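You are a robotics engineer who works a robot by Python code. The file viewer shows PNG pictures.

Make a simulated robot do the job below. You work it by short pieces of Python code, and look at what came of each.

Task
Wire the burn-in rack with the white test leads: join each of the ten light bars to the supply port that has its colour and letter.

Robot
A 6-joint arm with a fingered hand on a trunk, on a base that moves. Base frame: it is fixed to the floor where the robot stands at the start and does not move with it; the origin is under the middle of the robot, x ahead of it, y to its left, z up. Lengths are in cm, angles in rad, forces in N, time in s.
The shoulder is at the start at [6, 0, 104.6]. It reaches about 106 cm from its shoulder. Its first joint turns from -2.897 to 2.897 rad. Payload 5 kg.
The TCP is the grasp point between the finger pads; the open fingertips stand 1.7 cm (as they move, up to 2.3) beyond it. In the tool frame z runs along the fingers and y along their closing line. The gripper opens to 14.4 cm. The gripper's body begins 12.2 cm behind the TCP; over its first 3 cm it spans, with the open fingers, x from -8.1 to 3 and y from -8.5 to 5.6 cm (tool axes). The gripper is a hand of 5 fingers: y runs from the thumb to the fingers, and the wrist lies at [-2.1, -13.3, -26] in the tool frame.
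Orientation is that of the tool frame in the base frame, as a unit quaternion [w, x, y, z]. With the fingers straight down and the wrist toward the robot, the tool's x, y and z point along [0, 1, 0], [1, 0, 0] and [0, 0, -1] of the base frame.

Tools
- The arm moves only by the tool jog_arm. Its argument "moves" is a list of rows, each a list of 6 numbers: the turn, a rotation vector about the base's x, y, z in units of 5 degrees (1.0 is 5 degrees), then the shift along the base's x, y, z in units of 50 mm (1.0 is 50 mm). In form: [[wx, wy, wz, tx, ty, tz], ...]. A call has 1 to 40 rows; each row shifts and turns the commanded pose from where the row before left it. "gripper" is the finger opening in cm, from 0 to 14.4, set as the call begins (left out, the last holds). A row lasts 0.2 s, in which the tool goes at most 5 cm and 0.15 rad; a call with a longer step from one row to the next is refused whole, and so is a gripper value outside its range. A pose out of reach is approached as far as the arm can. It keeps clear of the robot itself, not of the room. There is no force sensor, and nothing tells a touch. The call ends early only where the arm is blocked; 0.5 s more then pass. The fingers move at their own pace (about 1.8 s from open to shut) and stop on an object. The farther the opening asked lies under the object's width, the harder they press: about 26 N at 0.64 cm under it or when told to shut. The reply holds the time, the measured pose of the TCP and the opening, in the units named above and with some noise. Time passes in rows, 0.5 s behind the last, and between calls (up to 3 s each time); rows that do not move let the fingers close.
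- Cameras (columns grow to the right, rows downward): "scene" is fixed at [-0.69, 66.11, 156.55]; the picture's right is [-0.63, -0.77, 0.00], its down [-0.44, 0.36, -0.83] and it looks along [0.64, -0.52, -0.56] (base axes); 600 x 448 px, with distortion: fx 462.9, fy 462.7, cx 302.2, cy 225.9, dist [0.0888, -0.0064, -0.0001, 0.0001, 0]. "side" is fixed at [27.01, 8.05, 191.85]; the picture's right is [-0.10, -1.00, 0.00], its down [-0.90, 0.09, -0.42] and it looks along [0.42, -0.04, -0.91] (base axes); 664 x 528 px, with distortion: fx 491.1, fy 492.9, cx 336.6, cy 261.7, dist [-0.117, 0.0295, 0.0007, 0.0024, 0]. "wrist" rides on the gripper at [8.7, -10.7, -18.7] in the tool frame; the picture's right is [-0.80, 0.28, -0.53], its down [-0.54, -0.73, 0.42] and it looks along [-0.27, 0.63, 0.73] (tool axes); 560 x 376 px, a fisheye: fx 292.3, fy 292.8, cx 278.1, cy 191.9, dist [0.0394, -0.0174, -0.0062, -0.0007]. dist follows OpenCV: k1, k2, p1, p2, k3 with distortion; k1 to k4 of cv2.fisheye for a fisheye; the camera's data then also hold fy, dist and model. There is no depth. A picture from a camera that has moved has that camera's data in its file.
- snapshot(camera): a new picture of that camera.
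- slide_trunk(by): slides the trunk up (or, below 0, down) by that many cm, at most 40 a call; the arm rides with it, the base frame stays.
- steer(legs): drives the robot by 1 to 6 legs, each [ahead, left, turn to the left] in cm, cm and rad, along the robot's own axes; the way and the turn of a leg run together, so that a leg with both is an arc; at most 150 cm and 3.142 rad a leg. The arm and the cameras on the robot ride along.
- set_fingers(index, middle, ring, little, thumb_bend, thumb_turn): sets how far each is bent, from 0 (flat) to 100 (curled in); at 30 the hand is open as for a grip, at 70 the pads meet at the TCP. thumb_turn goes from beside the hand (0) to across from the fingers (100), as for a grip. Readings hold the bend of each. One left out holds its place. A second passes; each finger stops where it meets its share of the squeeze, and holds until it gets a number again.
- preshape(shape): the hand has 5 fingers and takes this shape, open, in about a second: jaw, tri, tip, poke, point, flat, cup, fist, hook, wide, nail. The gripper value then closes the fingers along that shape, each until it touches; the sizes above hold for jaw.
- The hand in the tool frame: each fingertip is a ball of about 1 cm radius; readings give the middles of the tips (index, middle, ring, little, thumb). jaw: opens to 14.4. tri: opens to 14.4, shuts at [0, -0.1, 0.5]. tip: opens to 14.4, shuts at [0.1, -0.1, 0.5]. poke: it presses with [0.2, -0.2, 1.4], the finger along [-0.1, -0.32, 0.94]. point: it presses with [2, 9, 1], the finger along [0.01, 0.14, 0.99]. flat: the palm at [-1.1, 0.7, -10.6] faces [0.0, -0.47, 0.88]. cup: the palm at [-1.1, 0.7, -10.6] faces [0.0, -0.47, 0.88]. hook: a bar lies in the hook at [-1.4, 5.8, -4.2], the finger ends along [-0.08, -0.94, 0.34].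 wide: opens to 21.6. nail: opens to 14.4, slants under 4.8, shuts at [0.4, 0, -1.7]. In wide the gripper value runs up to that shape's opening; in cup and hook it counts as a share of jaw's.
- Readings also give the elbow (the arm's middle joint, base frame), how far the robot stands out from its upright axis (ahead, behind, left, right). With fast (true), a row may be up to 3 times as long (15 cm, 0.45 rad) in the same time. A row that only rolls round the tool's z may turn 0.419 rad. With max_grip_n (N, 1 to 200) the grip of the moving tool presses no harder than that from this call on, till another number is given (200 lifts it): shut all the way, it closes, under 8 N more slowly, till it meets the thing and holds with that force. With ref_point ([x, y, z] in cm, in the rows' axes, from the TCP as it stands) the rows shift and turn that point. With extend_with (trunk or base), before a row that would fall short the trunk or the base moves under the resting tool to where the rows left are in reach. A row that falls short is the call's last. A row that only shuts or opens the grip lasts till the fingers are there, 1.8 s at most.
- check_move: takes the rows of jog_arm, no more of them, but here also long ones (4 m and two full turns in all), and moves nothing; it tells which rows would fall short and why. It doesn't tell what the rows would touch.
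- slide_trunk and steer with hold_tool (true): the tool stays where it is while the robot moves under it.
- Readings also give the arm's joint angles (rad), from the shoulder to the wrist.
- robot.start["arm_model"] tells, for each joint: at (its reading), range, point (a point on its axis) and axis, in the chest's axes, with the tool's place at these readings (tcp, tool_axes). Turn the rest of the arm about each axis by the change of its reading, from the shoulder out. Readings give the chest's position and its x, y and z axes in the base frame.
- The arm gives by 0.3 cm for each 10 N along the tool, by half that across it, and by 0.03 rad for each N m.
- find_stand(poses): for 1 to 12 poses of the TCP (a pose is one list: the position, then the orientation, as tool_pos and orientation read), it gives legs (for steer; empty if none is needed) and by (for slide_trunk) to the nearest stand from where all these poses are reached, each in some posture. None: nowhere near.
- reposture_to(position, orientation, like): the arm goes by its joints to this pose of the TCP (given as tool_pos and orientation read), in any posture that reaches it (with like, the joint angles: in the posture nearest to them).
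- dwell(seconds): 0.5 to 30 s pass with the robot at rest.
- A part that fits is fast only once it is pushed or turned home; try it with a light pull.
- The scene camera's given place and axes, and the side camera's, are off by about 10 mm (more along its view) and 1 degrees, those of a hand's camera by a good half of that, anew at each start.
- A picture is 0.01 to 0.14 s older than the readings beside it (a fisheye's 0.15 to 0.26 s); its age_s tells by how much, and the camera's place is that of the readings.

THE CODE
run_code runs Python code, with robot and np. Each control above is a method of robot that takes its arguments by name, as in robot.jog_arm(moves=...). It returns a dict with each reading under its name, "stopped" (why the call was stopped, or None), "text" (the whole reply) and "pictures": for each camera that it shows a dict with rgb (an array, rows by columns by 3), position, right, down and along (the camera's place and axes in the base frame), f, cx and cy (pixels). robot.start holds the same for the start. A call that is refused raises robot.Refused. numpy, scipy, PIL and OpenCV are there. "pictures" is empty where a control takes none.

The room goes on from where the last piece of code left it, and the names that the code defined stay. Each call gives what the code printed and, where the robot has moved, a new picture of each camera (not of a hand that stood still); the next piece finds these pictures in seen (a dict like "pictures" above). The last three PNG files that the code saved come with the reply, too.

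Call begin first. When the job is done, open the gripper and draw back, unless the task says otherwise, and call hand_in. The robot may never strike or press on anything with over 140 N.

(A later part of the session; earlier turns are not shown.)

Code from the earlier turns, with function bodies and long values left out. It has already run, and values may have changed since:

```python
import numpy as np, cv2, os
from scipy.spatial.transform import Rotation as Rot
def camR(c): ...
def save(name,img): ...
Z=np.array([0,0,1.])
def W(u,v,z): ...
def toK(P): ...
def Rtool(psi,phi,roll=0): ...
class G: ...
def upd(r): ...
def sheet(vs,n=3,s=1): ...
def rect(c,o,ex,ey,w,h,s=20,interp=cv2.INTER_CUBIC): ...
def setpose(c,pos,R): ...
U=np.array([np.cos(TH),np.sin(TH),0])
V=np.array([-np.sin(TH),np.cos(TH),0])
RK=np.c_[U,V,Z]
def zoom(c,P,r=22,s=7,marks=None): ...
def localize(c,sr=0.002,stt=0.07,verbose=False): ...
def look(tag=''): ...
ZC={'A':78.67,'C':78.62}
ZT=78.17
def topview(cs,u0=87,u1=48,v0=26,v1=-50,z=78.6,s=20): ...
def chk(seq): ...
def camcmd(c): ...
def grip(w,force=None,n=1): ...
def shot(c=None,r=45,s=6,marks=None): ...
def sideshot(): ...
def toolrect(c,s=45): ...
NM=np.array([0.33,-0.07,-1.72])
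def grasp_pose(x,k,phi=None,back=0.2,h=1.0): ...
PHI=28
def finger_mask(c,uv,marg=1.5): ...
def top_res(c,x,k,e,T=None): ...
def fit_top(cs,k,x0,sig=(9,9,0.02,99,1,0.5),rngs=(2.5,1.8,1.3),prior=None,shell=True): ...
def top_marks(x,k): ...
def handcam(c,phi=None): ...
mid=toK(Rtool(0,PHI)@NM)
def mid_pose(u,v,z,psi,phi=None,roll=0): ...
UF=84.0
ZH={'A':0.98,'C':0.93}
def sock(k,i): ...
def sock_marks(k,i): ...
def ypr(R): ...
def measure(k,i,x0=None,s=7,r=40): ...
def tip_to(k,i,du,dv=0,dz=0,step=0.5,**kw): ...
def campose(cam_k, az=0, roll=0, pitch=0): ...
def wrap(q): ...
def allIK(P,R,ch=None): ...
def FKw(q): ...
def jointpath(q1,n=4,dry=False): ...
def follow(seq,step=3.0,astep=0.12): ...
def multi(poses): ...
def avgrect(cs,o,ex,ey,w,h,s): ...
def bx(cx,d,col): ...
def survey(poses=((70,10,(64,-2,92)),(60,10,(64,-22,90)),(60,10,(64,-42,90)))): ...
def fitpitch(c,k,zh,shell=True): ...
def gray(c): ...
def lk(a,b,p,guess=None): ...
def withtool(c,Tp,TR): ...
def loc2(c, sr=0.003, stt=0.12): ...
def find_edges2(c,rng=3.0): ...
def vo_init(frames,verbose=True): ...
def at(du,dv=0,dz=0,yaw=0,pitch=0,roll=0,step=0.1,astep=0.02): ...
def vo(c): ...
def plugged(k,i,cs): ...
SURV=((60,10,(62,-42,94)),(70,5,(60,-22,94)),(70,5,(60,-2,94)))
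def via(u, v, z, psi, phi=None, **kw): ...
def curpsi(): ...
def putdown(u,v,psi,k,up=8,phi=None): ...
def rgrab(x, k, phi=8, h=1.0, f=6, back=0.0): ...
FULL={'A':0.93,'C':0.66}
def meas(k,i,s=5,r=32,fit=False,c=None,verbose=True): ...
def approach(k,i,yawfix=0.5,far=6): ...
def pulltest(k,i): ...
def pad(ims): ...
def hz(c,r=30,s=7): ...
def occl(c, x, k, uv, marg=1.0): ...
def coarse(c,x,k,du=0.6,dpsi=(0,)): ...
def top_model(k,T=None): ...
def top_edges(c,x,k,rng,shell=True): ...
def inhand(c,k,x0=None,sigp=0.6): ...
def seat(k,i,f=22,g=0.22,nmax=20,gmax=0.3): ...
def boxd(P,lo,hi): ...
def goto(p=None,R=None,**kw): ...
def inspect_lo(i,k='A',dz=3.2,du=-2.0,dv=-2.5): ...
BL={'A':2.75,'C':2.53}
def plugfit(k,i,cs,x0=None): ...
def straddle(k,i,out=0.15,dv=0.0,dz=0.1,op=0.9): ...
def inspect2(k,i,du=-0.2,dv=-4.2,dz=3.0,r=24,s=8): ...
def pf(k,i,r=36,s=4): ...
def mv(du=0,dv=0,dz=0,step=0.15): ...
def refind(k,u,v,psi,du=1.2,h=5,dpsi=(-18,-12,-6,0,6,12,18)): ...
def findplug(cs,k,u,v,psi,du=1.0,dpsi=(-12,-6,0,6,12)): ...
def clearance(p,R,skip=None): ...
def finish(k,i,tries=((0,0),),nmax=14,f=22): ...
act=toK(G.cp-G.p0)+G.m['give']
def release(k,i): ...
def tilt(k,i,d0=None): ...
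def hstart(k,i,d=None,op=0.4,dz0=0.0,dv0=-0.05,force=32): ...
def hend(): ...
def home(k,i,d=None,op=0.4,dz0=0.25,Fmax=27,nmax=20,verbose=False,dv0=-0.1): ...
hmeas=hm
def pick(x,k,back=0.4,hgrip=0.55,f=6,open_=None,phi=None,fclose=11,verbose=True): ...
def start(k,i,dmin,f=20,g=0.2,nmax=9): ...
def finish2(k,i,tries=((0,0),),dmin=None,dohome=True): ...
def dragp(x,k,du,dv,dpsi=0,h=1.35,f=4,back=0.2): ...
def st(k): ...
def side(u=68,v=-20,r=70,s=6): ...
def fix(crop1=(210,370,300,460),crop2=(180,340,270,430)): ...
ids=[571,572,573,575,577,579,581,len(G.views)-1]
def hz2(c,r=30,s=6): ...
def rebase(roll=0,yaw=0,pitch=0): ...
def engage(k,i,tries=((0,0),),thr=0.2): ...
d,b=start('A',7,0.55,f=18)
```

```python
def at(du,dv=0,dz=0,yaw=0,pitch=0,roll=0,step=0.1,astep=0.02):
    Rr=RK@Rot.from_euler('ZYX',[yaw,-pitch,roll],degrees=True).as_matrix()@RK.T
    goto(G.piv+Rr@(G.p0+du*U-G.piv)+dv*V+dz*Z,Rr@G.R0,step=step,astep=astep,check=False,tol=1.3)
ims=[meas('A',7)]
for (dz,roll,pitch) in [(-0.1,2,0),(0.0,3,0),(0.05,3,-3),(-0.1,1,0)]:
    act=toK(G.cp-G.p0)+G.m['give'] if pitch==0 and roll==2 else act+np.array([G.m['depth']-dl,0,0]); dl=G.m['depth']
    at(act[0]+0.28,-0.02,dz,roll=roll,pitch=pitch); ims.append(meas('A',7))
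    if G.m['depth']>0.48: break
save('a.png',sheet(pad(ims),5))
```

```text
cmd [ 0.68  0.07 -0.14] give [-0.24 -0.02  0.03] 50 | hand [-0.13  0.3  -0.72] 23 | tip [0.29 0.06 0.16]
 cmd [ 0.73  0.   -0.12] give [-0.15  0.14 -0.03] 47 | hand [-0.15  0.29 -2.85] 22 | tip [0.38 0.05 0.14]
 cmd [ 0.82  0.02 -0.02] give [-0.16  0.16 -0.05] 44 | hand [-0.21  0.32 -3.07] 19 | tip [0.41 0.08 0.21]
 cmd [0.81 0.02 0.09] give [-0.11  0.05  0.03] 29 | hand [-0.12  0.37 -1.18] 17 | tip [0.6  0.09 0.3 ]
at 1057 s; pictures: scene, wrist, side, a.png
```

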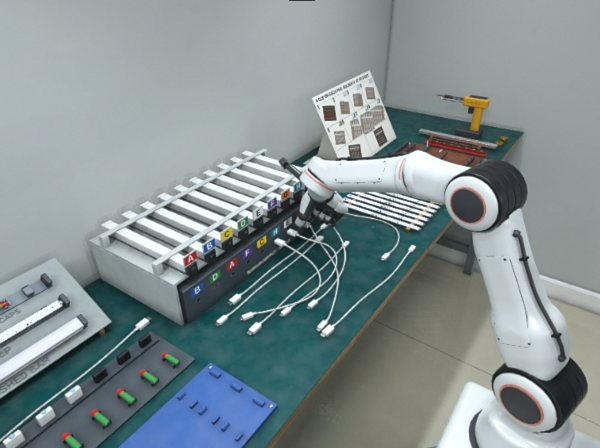

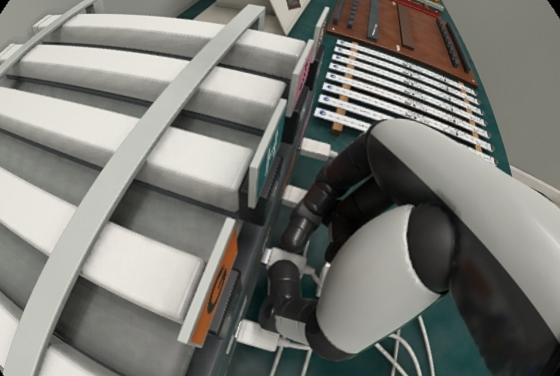

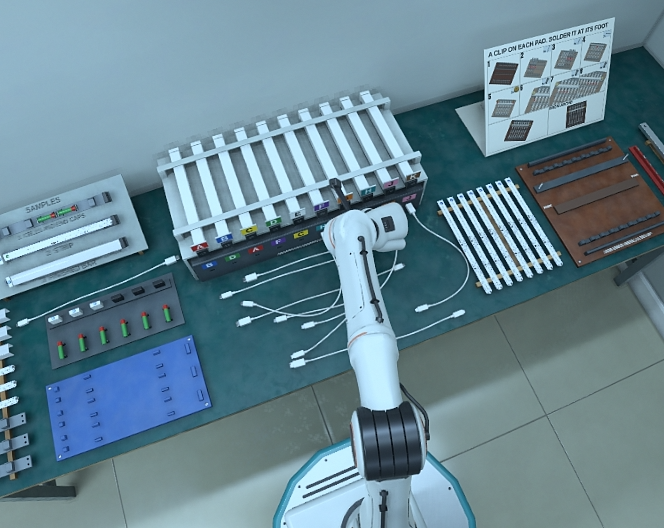

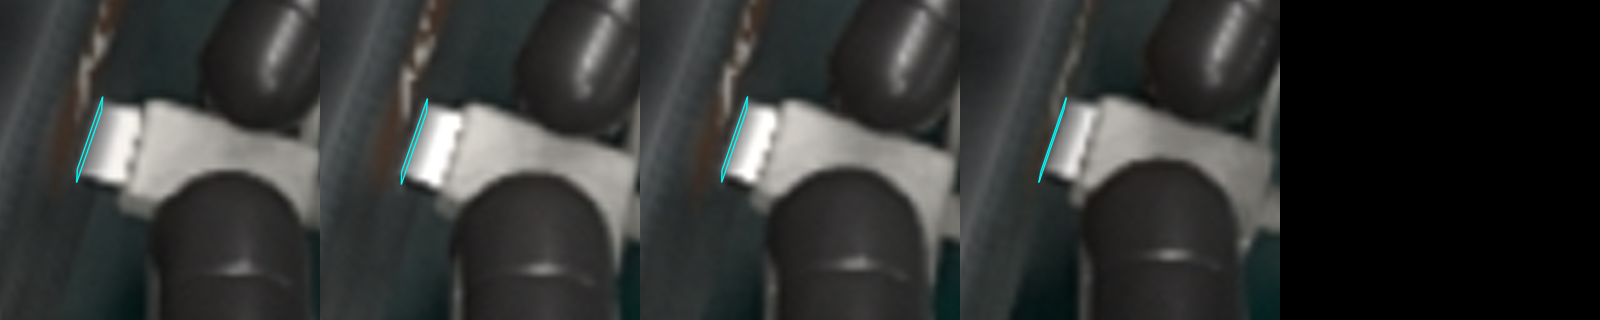

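```python
def release(k,i,op=None):
    dep=G.m['depth']; G.skip=(k,i); grip(op or {'A':1.5,'C':1.2}[k],12,2); goto(G.cp+1.5*Z-0.5*U,step=0.4,check=False); goto(G.cp+1.3*Z-2.0*U,Rtool(0,PHI),step=1,check=False); robot.dwell(seconds=0.5)
    G.done.add((k,i)); G.skip=None; c=localize(look()); x=np.r_[sock(k,i)-np.array([BL[k]/2+max(0,FULL[k]-dep),0,0]),0,0,0]
    y,d,n,mad=plugfit(k,i,[c],x0=coarse(c,x,k,0.36,(-6,-3,0,3,6))); G.d=d; print('released',k,i,d.round(2),n,mad); return zoom(c,W(*y[:3]),36,4,top_marks(y,k)[:1])
mv(-0.12,0,0); G.m['depth']=0.5
ims=[release('A',7)]
save('a.png',sheet(ims,1))
```

```text
released A 7 [-0.47  0.09 -0.02 -1.58  0.7   1.21] 48 0.25
at 1062 s; pictures: scene, wrist, side, a.png
```

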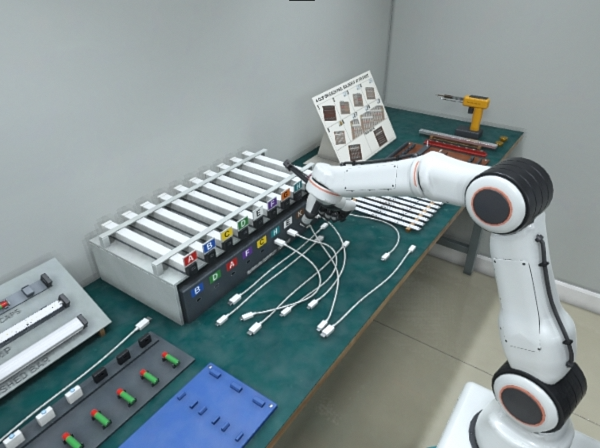

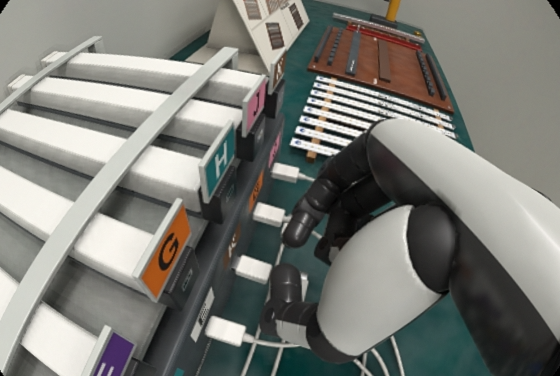

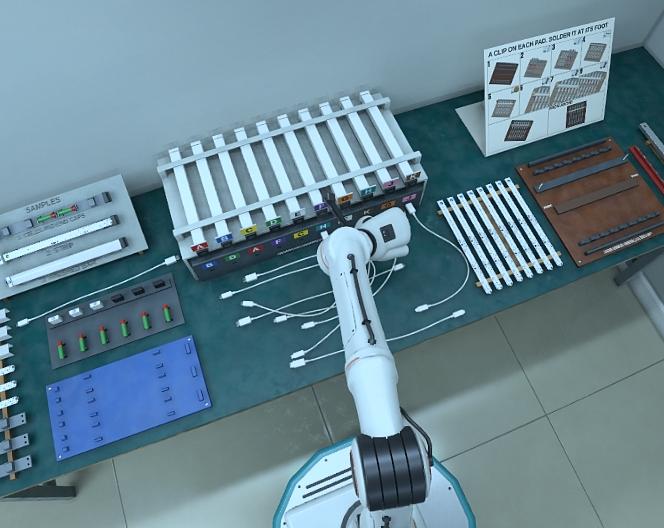

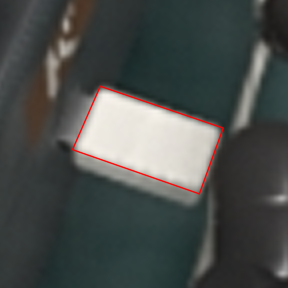

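```python
def hstart(k,i,d=None,op=0.4,dz0=0.15,dv0=0.0,force=32):
    d=G.d if d is None else d; s=sock(k,i); G.skip=(k,i); G.e0=None; G.hk=(k,i)
    vr=0.7*(d[1]-np.radians(d[3])*BL[k]/2); u0=UF+d[0]-BL[k]-1.35
    via(u0-0.4,s[1]+vr,s[2]+2.0,0,step=2,grip=1.0,force=20); robot.dwell(seconds=0.5); e=toK(localize(look())['Tp']-G.cp)
    goto(*mid_pose(u0-e[0],s[1]+vr-e[1]+dv0,s[2]+dz0-e[2],0),step=0.6,check=False,tol=1.2); grip(op,force,2)
    G.y=np.r_[s-np.array([BL[k]/2,0,0]),0,0,0]+np.r_[d[:2],0,d[3],0,0]
    im=hmeas(); G.e0=G.e.copy(); return im
ims=home('A',7,dz0=0.15,dv0=0.0,verbose=True)
save('a.png',sheet(ims,4))
```

```text
gw 0.51 mid [-4.38 -0.23  0.23] off [-0.31  0.39 -0.15] F [0. 0. 0.] plug [-0.47  0.06 -1.6   1.25] 47
 gw 0.42 mid [-4.16 -0.23  0.23] off [-0.3   0.32 -0.14] F [-1.  5. -1.] plug [-0.46  0.06 -1.56  1.37] 47
 gw 0.42 mid [-3.94 -0.23  0.23] off [-0.48  0.33 -0.13] F [9. 3. 1.] plug [-0.47  0.06 -1.35  1.54] 47
 gw 0.33 mid [-3.8  -0.23  0.18] off [-0.56  0.28 -0.19] F [15.  7.  5.] plug [-0.46  0.07 -1.86  1.19] 46
 gw 0.49 mid [-3.66 -0.23  0.13] off [-0.63  0.24 -0.33] F [21. 10. 12.] plug [-0.44  0.12 -3.11  1.59] 40
 gw 0.49 mid [-3.52 -0.23 -0.02] off [-0.68  0.29 -0.19] F [22.  6.  6.] plug [-0.37  0.15 -4.94  0.01] 38
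 gw 0.48 mid [-3.38 -0.23 -0.07] off [-0.57  0.37 -0.31] F [17.  1. 10.] plug [-0.14  0.24 -8.16  0.54] 39
 gw 0.46 mid [-3.24 -0.23 -0.07] off [-0.64  0.27 -0.33] F [22.  8. 12.] plug [-0.09  0.2  -7.94 -0.54] 39
 gw 0.46 mid [-3.1  -0.23 -0.07] off [-0.78  0.25 -0.31] F [30.  9. 13.] plug [-0.08  0.19 -7.24 -0.62] 39
 gw 0.48 mid [-3.1  -0.23 -0.17] off [-0.75  0.2  -0.17] F [26. 12.  7.] plug [-0.06  0.15 -5.83 -0.38] 40
 gw 0.55 mid [-3.1  -0.36 -0.07] off [-0.74  0.28 -0.28] F [27.  7. 11.] plug [-0.05  0.12 -4.88  0.16] 43
 gw 0.4 mid [-3.1  -0.36  0.03] off [-0.75  0.28 -0.31] F [28.  7. 13.] plug [-0.05  0.11 -3.75  0.99] 42
home [(0, -0.46), (9, -0.47), (14, -0.46), (21, -0.44), (21, -0.37), (17, -0.14), (21, -0.09), (29, -0.08), (26, -0.06), (26, -0.05), (28, -0.05)]
 gw 1.11 mid [-4.55 -0.36  2.63] off [-0.15  0.45 -0.27] F [0. 0. 0.] plug [-0.05  0.1  -1.47  1.66] 48
HOMED A 7 [-0.05  0.1  -1.47  1.66]
at 1078 s; pictures: scene, wrist, side, a.png
```

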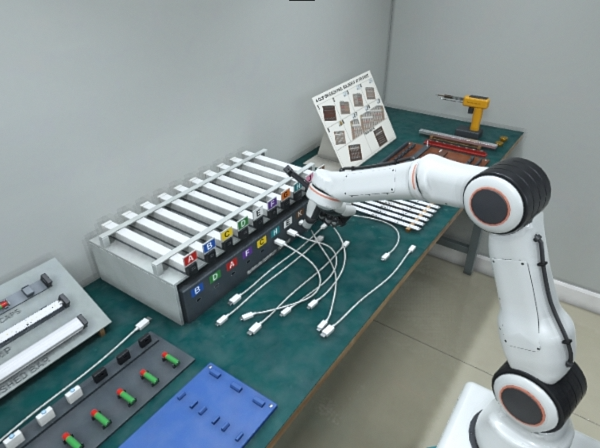

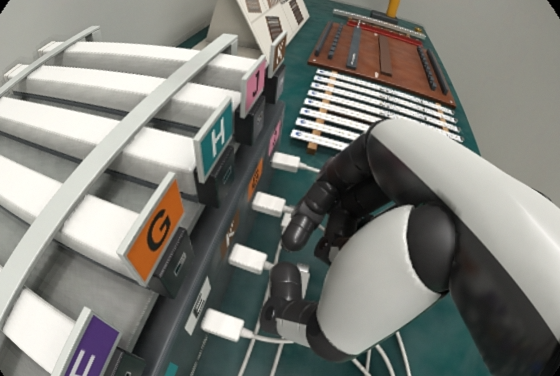

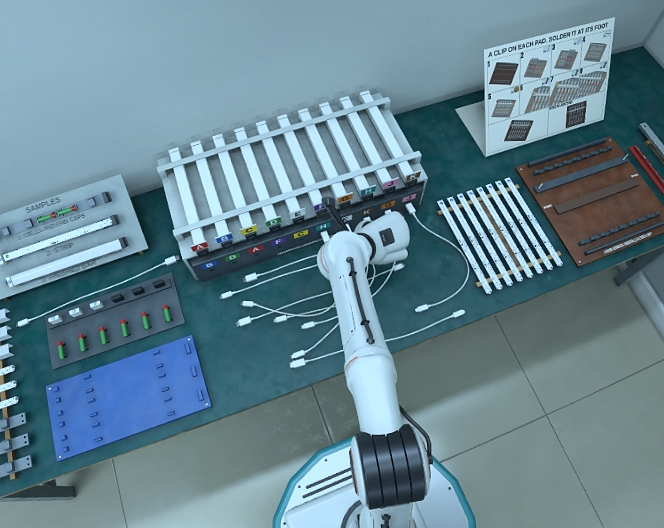

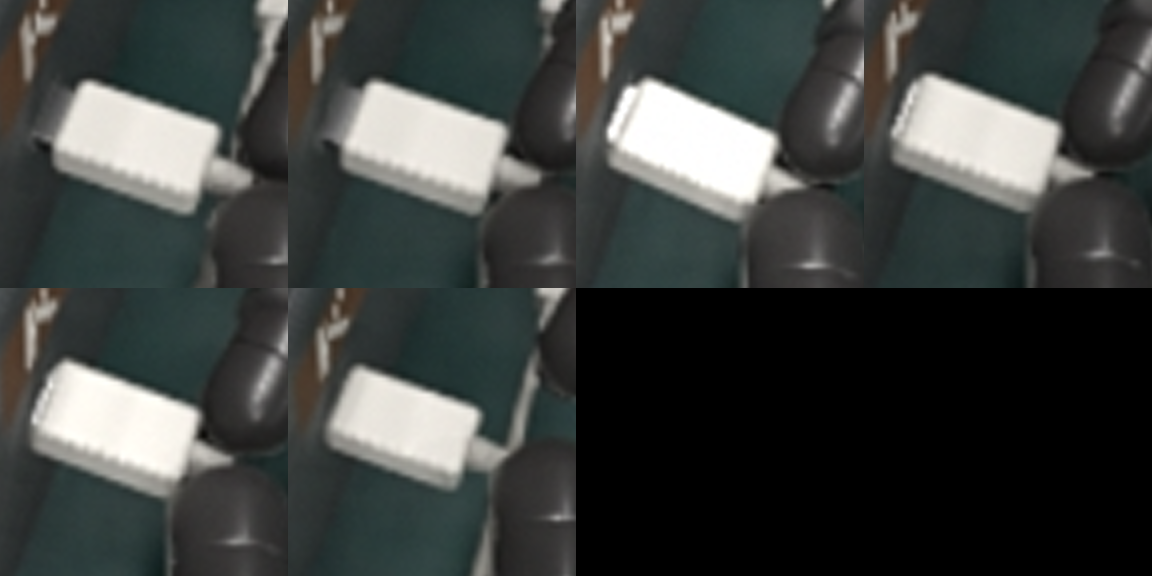

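```python
def check(k,idx,dz=2.4):
    ims=[]; G.chk=getattr(G,'chk',{})
    for i in idx:
        s=sock(k,i); via(s[0]-4.9,s[1]-0.1,s[2]+dz,0,step=2); robot.dwell(seconds=0.5)
        cs=[localize(look()) for _ in range(2)]; y,d,n,mad=plugfit(k,i,cs); G.chk[k,i]=d; print(k,i,d[[0,1,3,4]].round(2),n,mad)
        im=zoom(cs[0],W(*s)-1.4*U,30,5,top_marks(y,k)[:1]+sock_marks(k,i)).copy(); cv2.putText(im,'%s%d %.2f'%(k,i,d[0]),(5,290),0,0.7,(0,255,255),2); ims.append(im)
    return ims
ims=check('A',[5,6,7,8,9])
save('a.png',sheet(ims,5))
```

```text
A 5 [-0.04  0.04  0.62  1.95] 96 0.19
A 6 [-0.07  0.03 -0.07  1.69] 96 0.23
A 7 [-0.06  0.07 -1.25  2.56] 96 0.17
A 8 [-0.03  0.    0.69  1.17] 90 0.31
A 9 [-0.07 -0.14  3.69  0.9 ] 94 0.16
at 1086 s; pictures: scene, wrist, side, a.png
```

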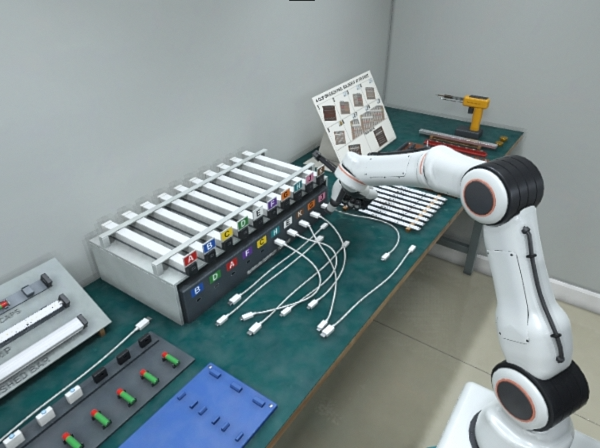

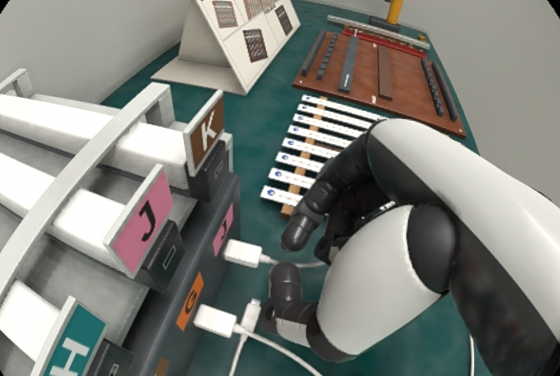

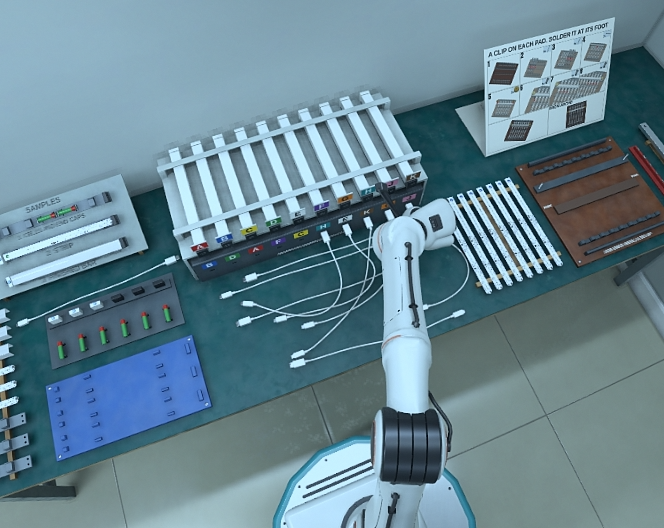

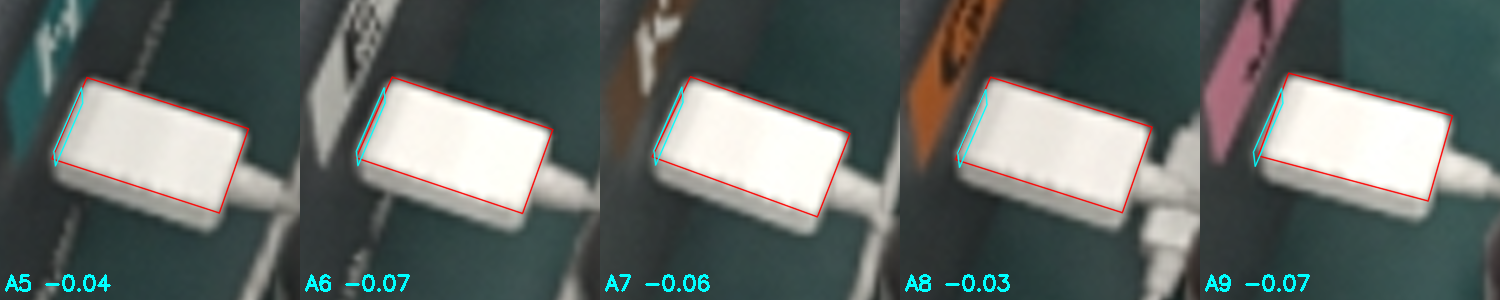

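```python
def home(k,i,d=None,op=0.4,dz0=0.15,Fmax=26,nmax=16,verbose=False,dv0=-0.15,thr=-0.045):
    ims=[hstart(k,i,d,op=op,dz0=dz0,dv0=dv0)]; log=[]; j=0; good=0; last=-9; zdown=0; side=0
    wig=[(0,-0.1),(-0.1,0.1),(0,0.1),(0.1,0),(0.1,-0.1),(0,-0.1),(-0.1,0),(0,0.1)]
    for it in range(nmax):
        F=G.F; du=0.22 if F[0]<9 else 0.14 if F[0]<Fmax-4 else 0.0; dv=dz=0
        if F[0]>9 and du>0 and zdown<0.12: dz=-0.04; zdown+=0.04
        if F[0]>6 and abs(G.d[3])>2.5 and abs(side)<0.25: dv=0.08*np.sign(G.d[3]); side+=dv
        if F[0]>19 and G.d[0]<last+0.04: dv+=wig[j%8][0]; dz+=wig[j%8][1]; j+=1
        last=G.d[0]; mv(du,dv,dz,0.25); im=hmeas(verbose); log.append((int(G.F[0]),float(G.d[0].round(2)),int(round(G.d[3]))))
        if it%3==2: ims.append(im)
        good=good+1 if (G.d[0]>thr and G.F[0]>15) else 0
        if good>=2 or G.c['gw']>op+0.6 or (j>=6 and G.d[0]>thr-0.03): break
    print('home',log); ims.append(im); ims.append(hend()); print('HOMED',k,i,G.d[[0,1,3,4]].round(2)); return ims
ims=[]
for i in (9,7,6): ims+=home('A',i,G.chk['A',i])[-2:]
save('a.png',sheet(ims,6))
ims=check('A',[5,6,7,8,9]); save('b.png',sheet(ims,5))
```

```text
gw 0.42 mid [-3.91 -0.45  0.66] off [-0.22  0.18 -0.25] F [0. 0. 0.] plug [-0.06 -0.12  3.37  1.19] 48
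home [(9, -0.08, 3), (10, -0.08, 1), (17, -0.04, -2), (23, -0.03, -4)]
 gw 1.04 mid [-4.72 -0.37  3.14] off [-0.32  0.33 -0.31] F [0. 0. 0.] plug [-0.03  0.02 -1.26  0.91] 48
HOMED A 9 [-0.03  0.02 -1.26  0.91]
 gw 0.37 mid [-3.91 -0.4   0.29] off [-0.25  0.41 -0.15] F [0. 0. 0.] plug [-0.05  0.03 -0.62  1.67] 48
home [(8, -0.05, -1), (14, -0.04, 1), (20, -0.04, 0), (26, -0.03, -1)]
 gw 1.19 mid [-4.64 -0.4   2.71] off [-0.29  0.23 -0.24] F [0. 0. 0.] plug [-0.04  0.01 -0.44  1.38] 48
HOMED A 7 [-0.04  0.01 -0.44  1.38]
 gw 0.31 mid [-3.97 -0.54  0.38] off [-0.24  0.33 -0.19] F [0. 0. 0.] plug [-0.05 -0.08  2.95  1.44] 47
home [(3, -0.05, 2), (7, -0.06, 2), (16, -0.04, -2), (23, -0.02, -1)]
 gw 1.1 mid [-4.62 -0.54  2.94] off [-0.25  0.43 -0.19] F [0. 0. 0.] plug [-0.02  0.    0.04  0.43] 48
HOMED A 6 [-0.02  0.    0.04  0.43]
A 5 [-0.04  0.03  0.4   1.83] 96 0.2
A 6 [-0.02 -0.01  0.57  0.94] 96 0.19
A 7 [-0.03  0.04 -0.34  1.14] 94 0.31
A 8 [-0.04 -0.02  0.94  2.02] 96 0.15
A 9 [-0.02  0.02 -0.9   1.02] 95 0.14
at 1126 s; pictures: scene, wrist, side, a.png, b.png
```

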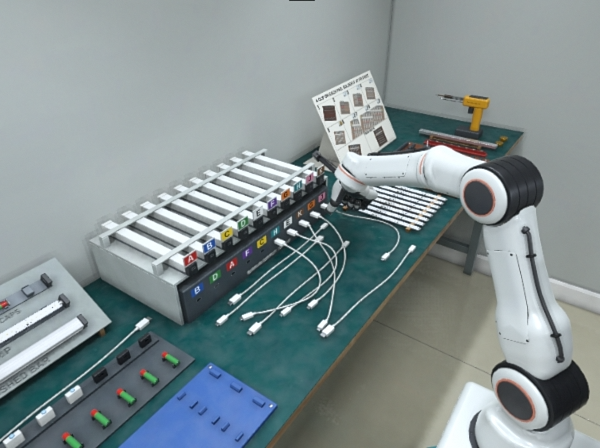

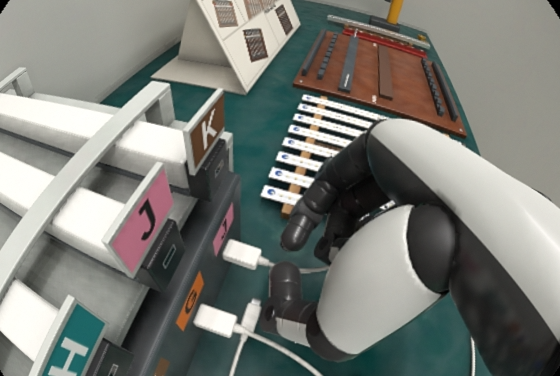

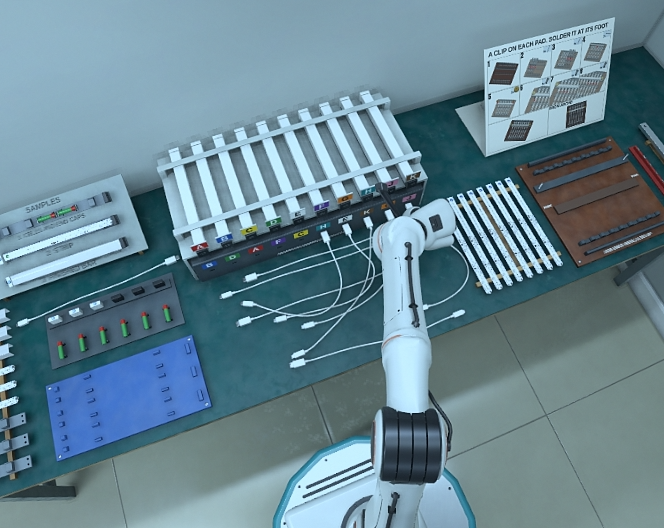

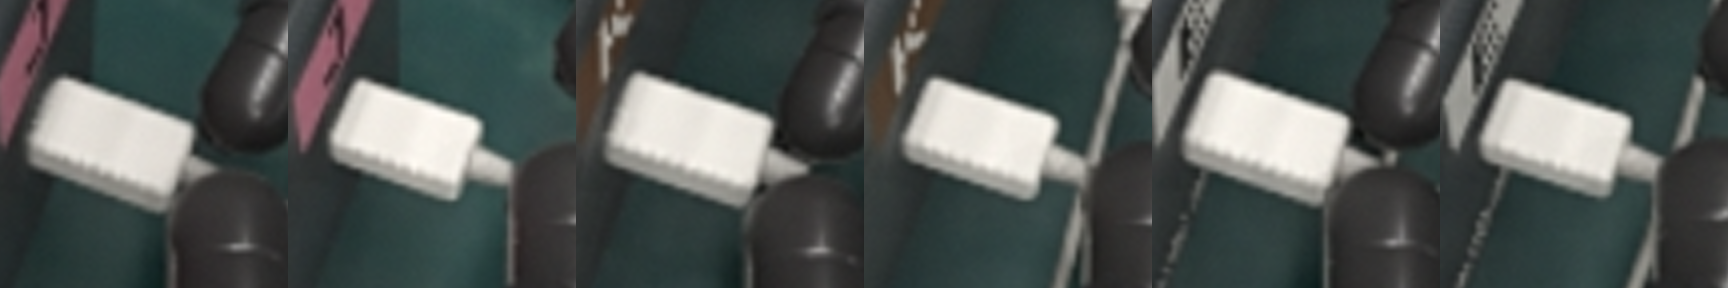

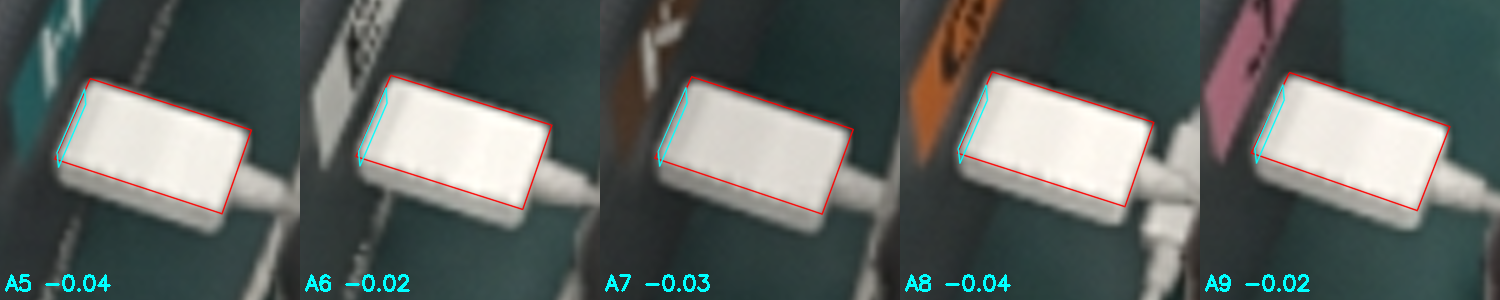

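```python
via(72,-38,90,0,step=2.5,grip=2.4,force=20); via(62,-42,94,60,10)
cs=survey(SURV); G.cs=cs
save('b.png',topview(cs,u0=87,u1=48,v0=22,v1=-50,s=16))
```

```text
at 1134 s; pictures: scene, wrist, side, b.png
```

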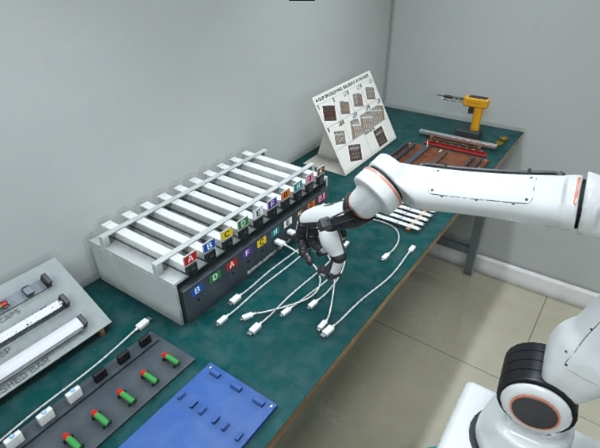

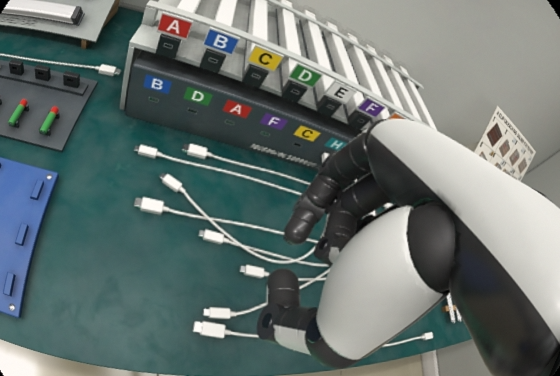

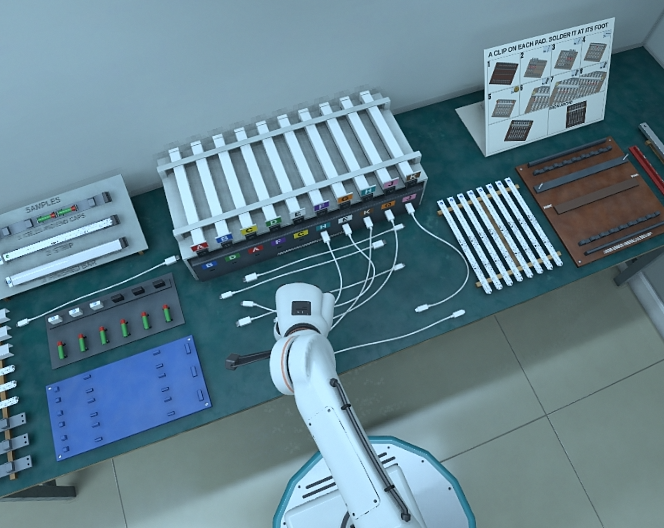

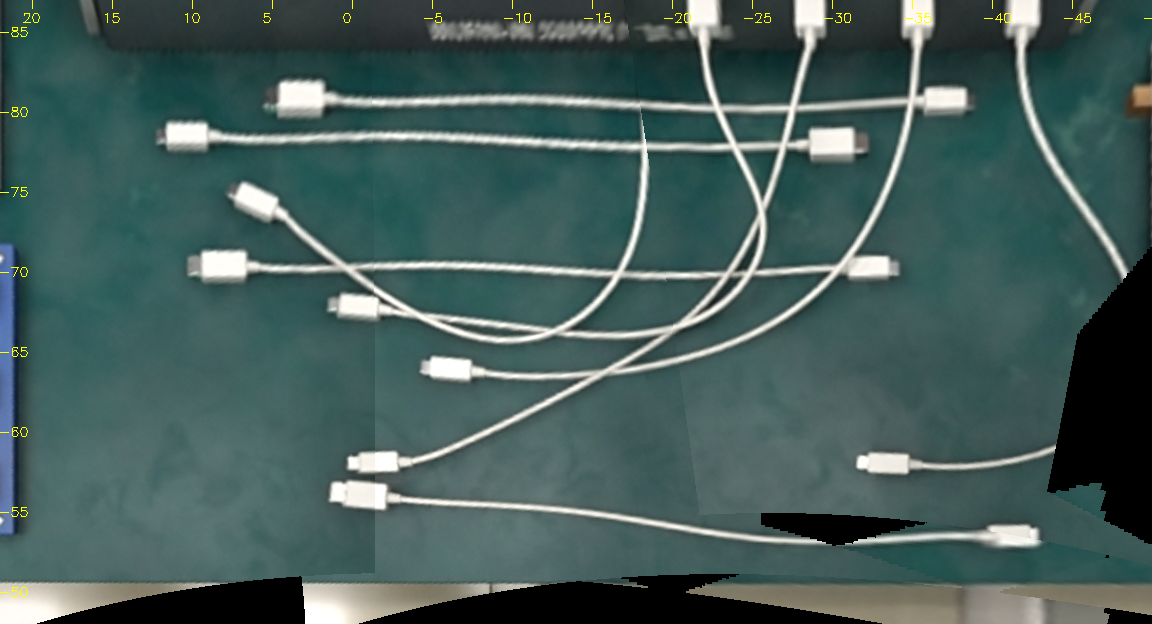

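```python
c=robot.snapshot(camera='side')['pictures']['side']
a=rect(c,W(87,-30,78.6),-V,-U,35,40,16).copy()
for v in range(-65,-29,5): x=int((-30-v)*16); cv2.line(a,(x,0),(x,8),(255,255,0)); cv2.putText(a,str(v),(x-10,22),0,0.45,(255,255,0))
for u in range(50,87,5): y=int((87-u)*16); cv2.line(a,(0,y),(8,y),(255,255,0)); cv2.putText(a,str(u),(10,y+4),0,0.45,(255,255,0))
save('a.png',a)
```

```text
at 1134 s; pictures: a.png
```

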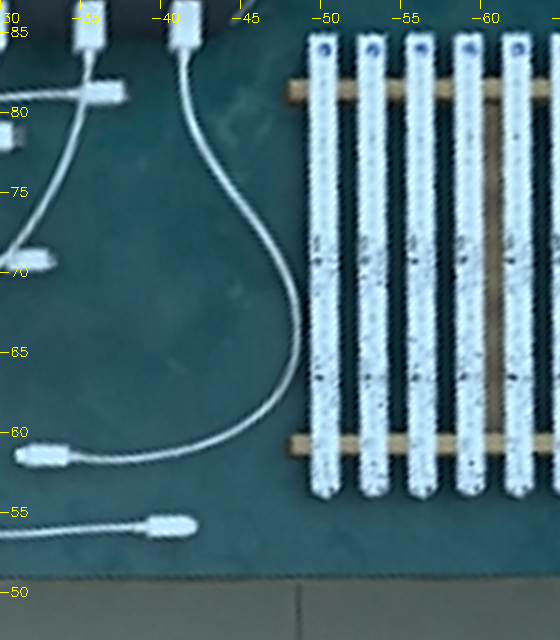

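```python
def topdrag(x,k,du,dv,psi=0,h=None,off=(0,0)):
    h=h or {'A':1.62,'C':1.55}[k]; u,v=x[0]+off[0],x[1]+off[1]
    via(u,v,ZT+5,psi,grip=0.2,force=20); via(u,v,ZT+h+0.7,psi,step=1.5); e=toK(G.p-G.cp); print('e',e.round(2))
    via(u,v,ZT+h,psi,step=0.35); print('pressed',toK(G.p-G.cp).round(2)); im=shot(r=50,s=4)
    via(u+du,v+dv,ZT+h,psi,step=0.6); goto(G.cp+3*Z,step=1.5); return im
x=findplug(G.cs,'A',56.1,-0.6,88)
im=topdrag(x,'A',-3,4,off=(-0.25,0))
via(62,-2,94,70,5); c=localize(look()); G.cs[2]=c
save('a.png',im); save('b.png',topview([c],u0=75,u1=48,v0=15,v1=-20,s=20))
```

```text
plug A [56.01 -0.87 78.66 84.74  0.05 -0.05] 83 0.14
e [-0.16  0.32 -0.23]
pressed [-0.12  0.32  0.24]
gw 0.04 tips [ 0.62  0.51 -1.54  0.29 -0.93 -1.95] read-cmd [-0.116  0.324  0.244]
at 1146 s; pictures: scene, wrist, side, a.png, b.png
```

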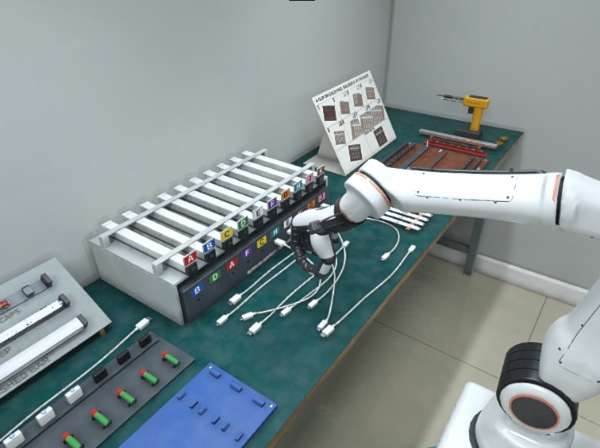

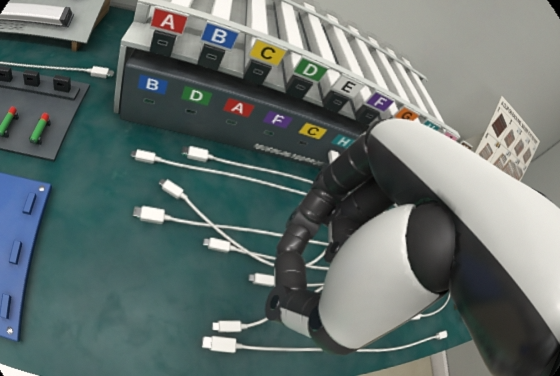

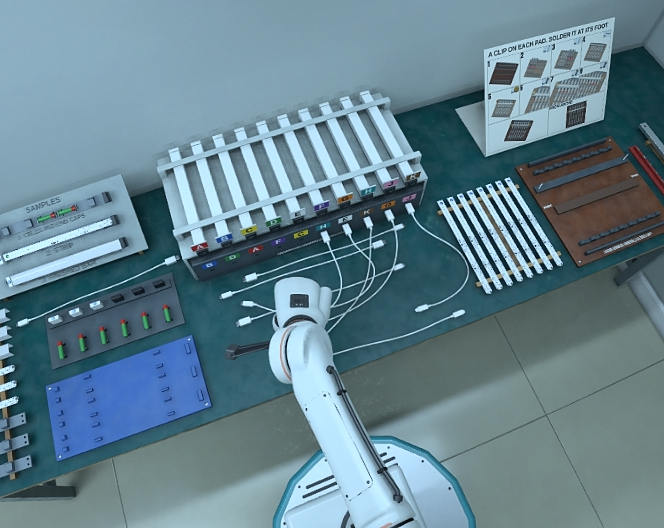

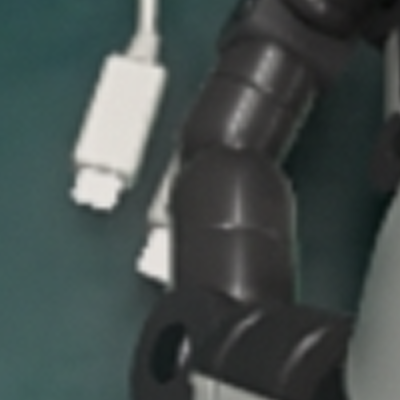

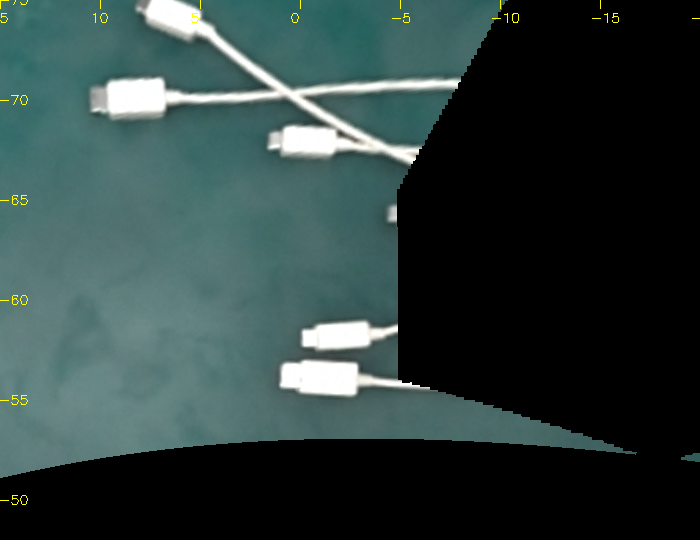

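```python
x=findplug(G.cs,'C',53.5,-41.1,-90)
via(60,-20,90,0,grip=2.2,force=20); via(56,-38,86,-60)
x,i2=refind('C',x[0],x[1],x[3])
y=dragp(x,'C',0,-4.8,0,back=0.3)
via(58,-30,90,-20); via(62,-2,94,70,5,grip=2.4); c=localize(look()); G.cs[2]=c
save('a.png',i2); save('b.png',topview([c],u0=75,u1=48,v0=15,v1=-20,s=20))
```

```text
plug C [ 55.01 -41.77  78.62 -76.12   0.    -0.  ] 23 0.32
plug C [ 53.77 -41.48  78.62 -88.77   0.02   0.09] 34 0.22
drag gw 0.71 0.71
at 1169 s; pictures: scene, wrist, side, a.png, b.png
```

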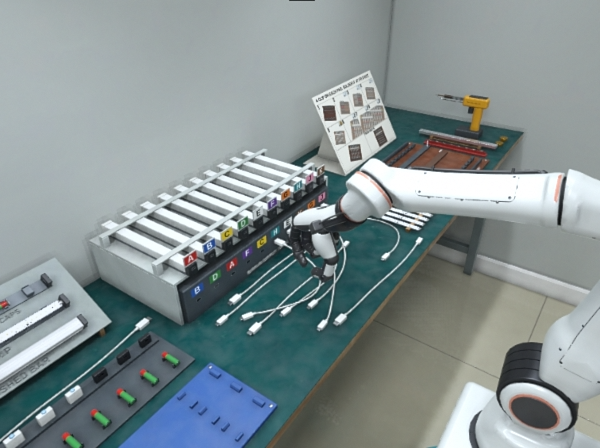

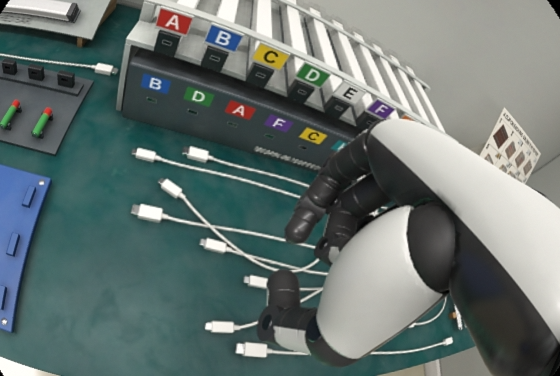

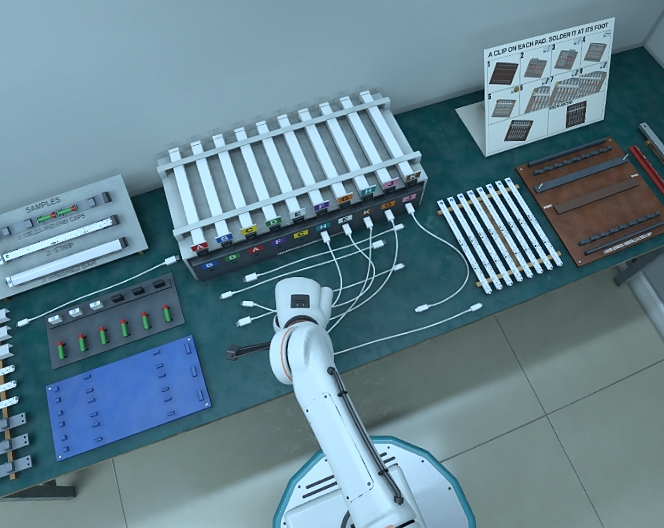

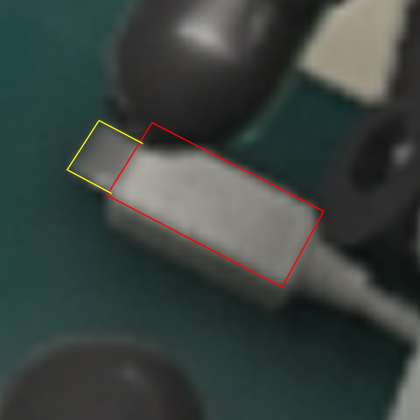

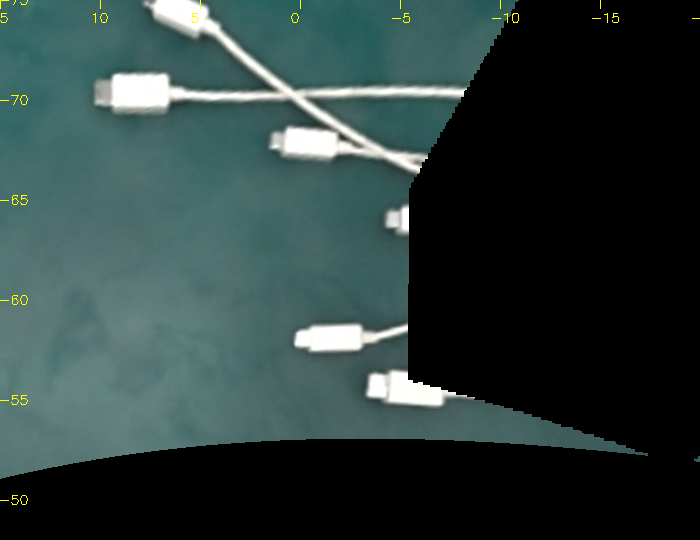

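```python
ZH['C']=1.04
x=findplug([G.cs[2]],'C',58.1,-1.6,91)
ims=pick(x,'C',back=0.35,f=9)
for p in [(60,-8,87,85),(64,-22,91,50),(70,-35,93,15),(73,-39.5,93.5,0)]:
    via(*p,step=2); ims.append(hz2(st('C'),27,6)[:320,:320])
save('a.png',sheet(pad(ims),4))
```

```text
plug C [58.07 -1.71 78.62 91.59 -0.05  0.01] 41 0.11
refit [ 0.51 -0.12 -0.    0.76  0.01  0.51] 48 0.25
 down gw 1.65 h 0.87 inhand [-0.1   0.01  4.72] 44 [ 0.45  1.79 -1.62  0.39 -1.89 -1.87]
 shut gw 1.03 h 0.88 inhand [-0.1   0.1   5.67] 30 [ 0.5   1.31 -1.73  0.48 -1.61 -1.88]
 wait gw 0.90 h 0.92 inhand [-0.13  0.14  4.96] 30 [ 0.51  1.22 -1.75  0.48 -1.61 -1.88]
 up.2 gw 0.88 h 0.93 inhand [-0.12  0.15  4.93] 29 [ 0.51  1.22 -1.75  0.42 -1.62 -2.  ]
 up.4 gw 0.84 h 0.95 inhand [-0.12  0.15  5.09] 30 [ 0.49  1.26 -1.6   0.42 -1.62 -2.  ]
 up1.2 gw 0.72 h 1.58 inhand [-0.13  0.22  7.12] 28 [ 0.6   1.31 -1.67  0.38 -1.65 -1.81]
 lift gw 0.48 h 3.24 inhand [-0.15  0.41  4.88] 24 [ 0.33  1.24 -1.49  0.3  -1.64 -1.73]
gw 0.48 inhand [-0.06  0.29 -1.43] 11 [ 0.51  1.18 -1.45  0.42 -1.6  -1.66]
gw 0.51 inhand [ 0.08  0.37 -1.55] 19 [ 0.56  1.19 -1.6   0.42 -1.68 -1.61]
gw 0.45 inhand [-0.1   0.36 -4.29] 21 [ 0.48  1.18 -1.48  0.47 -1.53 -1.68]
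gw 0.46 inhand [-0.11  0.35 -3.41] 19 [ 0.48  1.18 -1.48  0.41 -1.47 -1.84]
at 1187 s; pictures: scene, wrist, side, a.png
```

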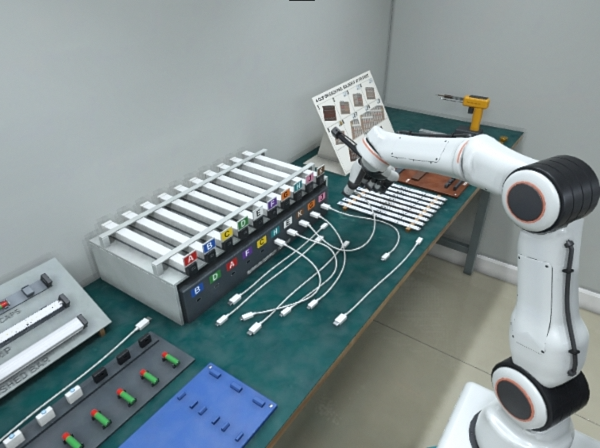

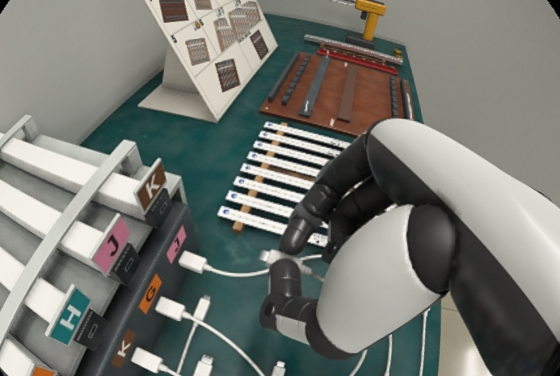

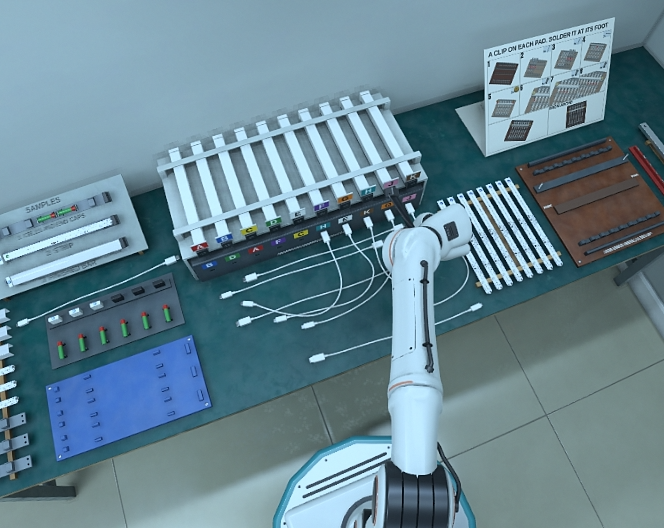

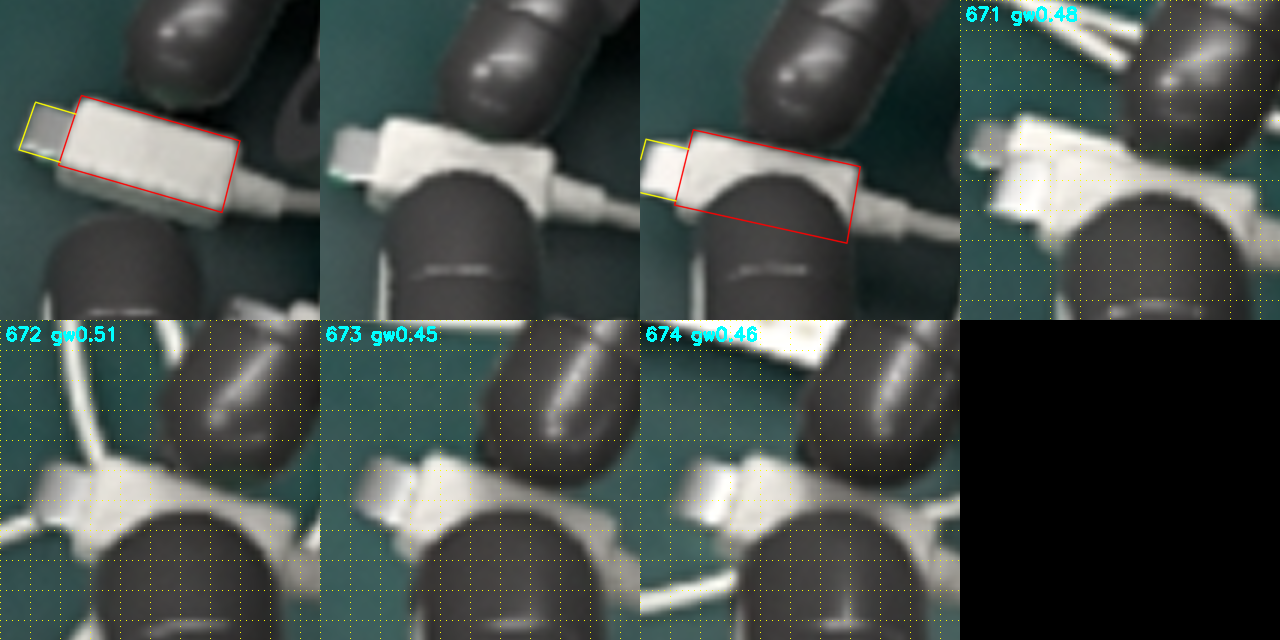

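```python
def readp(n=3):
    ps=[]
    for _ in range(n): upd(robot.jog_arm(moves=[[0]*6])); ps.append(G.p+G.R@NM)
    return toK(np.mean(ps,0))
def npick(x,k,back=0.35,h=1.3,f=18,fclose=8,verbose=True,lift=2.5):
    wd={'A':1.6,'C':1.25}[k]; ims=[]
    via(x[0],x[1],ZT+4.5,x[3],grip=wd+0.6,force=20)
    P,R=grasp_pose(x,k,back=back,h=1.75); goto(P,R,step=1.5); m=readp(2); e=m-toK(G.cp+G.cR@NM)
    c=look(); cc=camcmd(c); cc=setpose(c,cc['position']+RK@e,camR(cc)); y=coarse(cc,x,k,0.7,(-4,0,4)); y,n,mad=fit_top([cc],k,y,sig=(9,9,0.02,99,0.5,0.5),shell=False)
    print('e',e.round(2),'refit',(y-x).round(2),n,mad)
    if n>15 and mad<0.6: x=np.r_[y[:3],y[3],0,0]
    P,R=grasp_pose(x,k,back=back,h=h); goto(P-RK@e,R,step=0.3,grip=wd+0.1)
    for it in range(2):
        hh=readp(2)[2]-ZT
        if abs(hh-h)<0.07: break
        goto(G.cp+(h-hh)*Z,step=0.2)
    ZH[k]=mid[2]-(hh-(ZC[k]-ZT)); G.xi=np.r_[mid[0]+back,0.1,ZH[k],0,0,0]
    def lg(tag):
        c=look(); xi,n,mad,pt,Rt=inhand(c,k,G.xi)
        if n>10: G.xi=xi
        if verbose: print(' %s gw %.2f h %.2f'%(tag,c['gw'],toK(G.p+G.R@NM)[2]-ZT),'inhand',xi[[0,1,3]].round(2),n,c['tips'][[0,4]].ravel())
        ims.append(hz2(c,27,6)[:320,:320]); return c,n
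    lg('down'); grip(0,fclose,4); lg('shut'); grip(0,f,3); hh=readp(3)[2]-ZT; ZH[k]=mid[2]-(hh-(ZC[k]-ZT)); G.cg,n=lg('firm'); G.xg=G.xi.copy(); print('h',round(hh,2),'ZH',round(ZH[k],2))
    goto(G.cp+0.6*Z,step=0.3); lg('up'); goto(G.cp+(lift-0.6)*Z,step=0.7); c,n=lg('lift')
    if c['gw']<0.25 or n<10: save('a.png',sheet(ims,5)); raise RuntimeError('not held')
    return ims
via(67,-39.5,85,0,step=1.5); via(66.5,-39.7,81,0,step=1.2); via(66.5,-39.7,ZT+1.6,0,step=0.6); grip(2.2,20,3); goto(G.cp+3*Z,step=1)
x,i2=refind('C',66.8,-39.6,0)
save('b.png',i2)
```

```text
plug C [ 66.83 -39.94  78.62  17.92  -0.08  -0.1 ] 27 0.72
at 1196 s; pictures: scene, wrist, side, b.png
```

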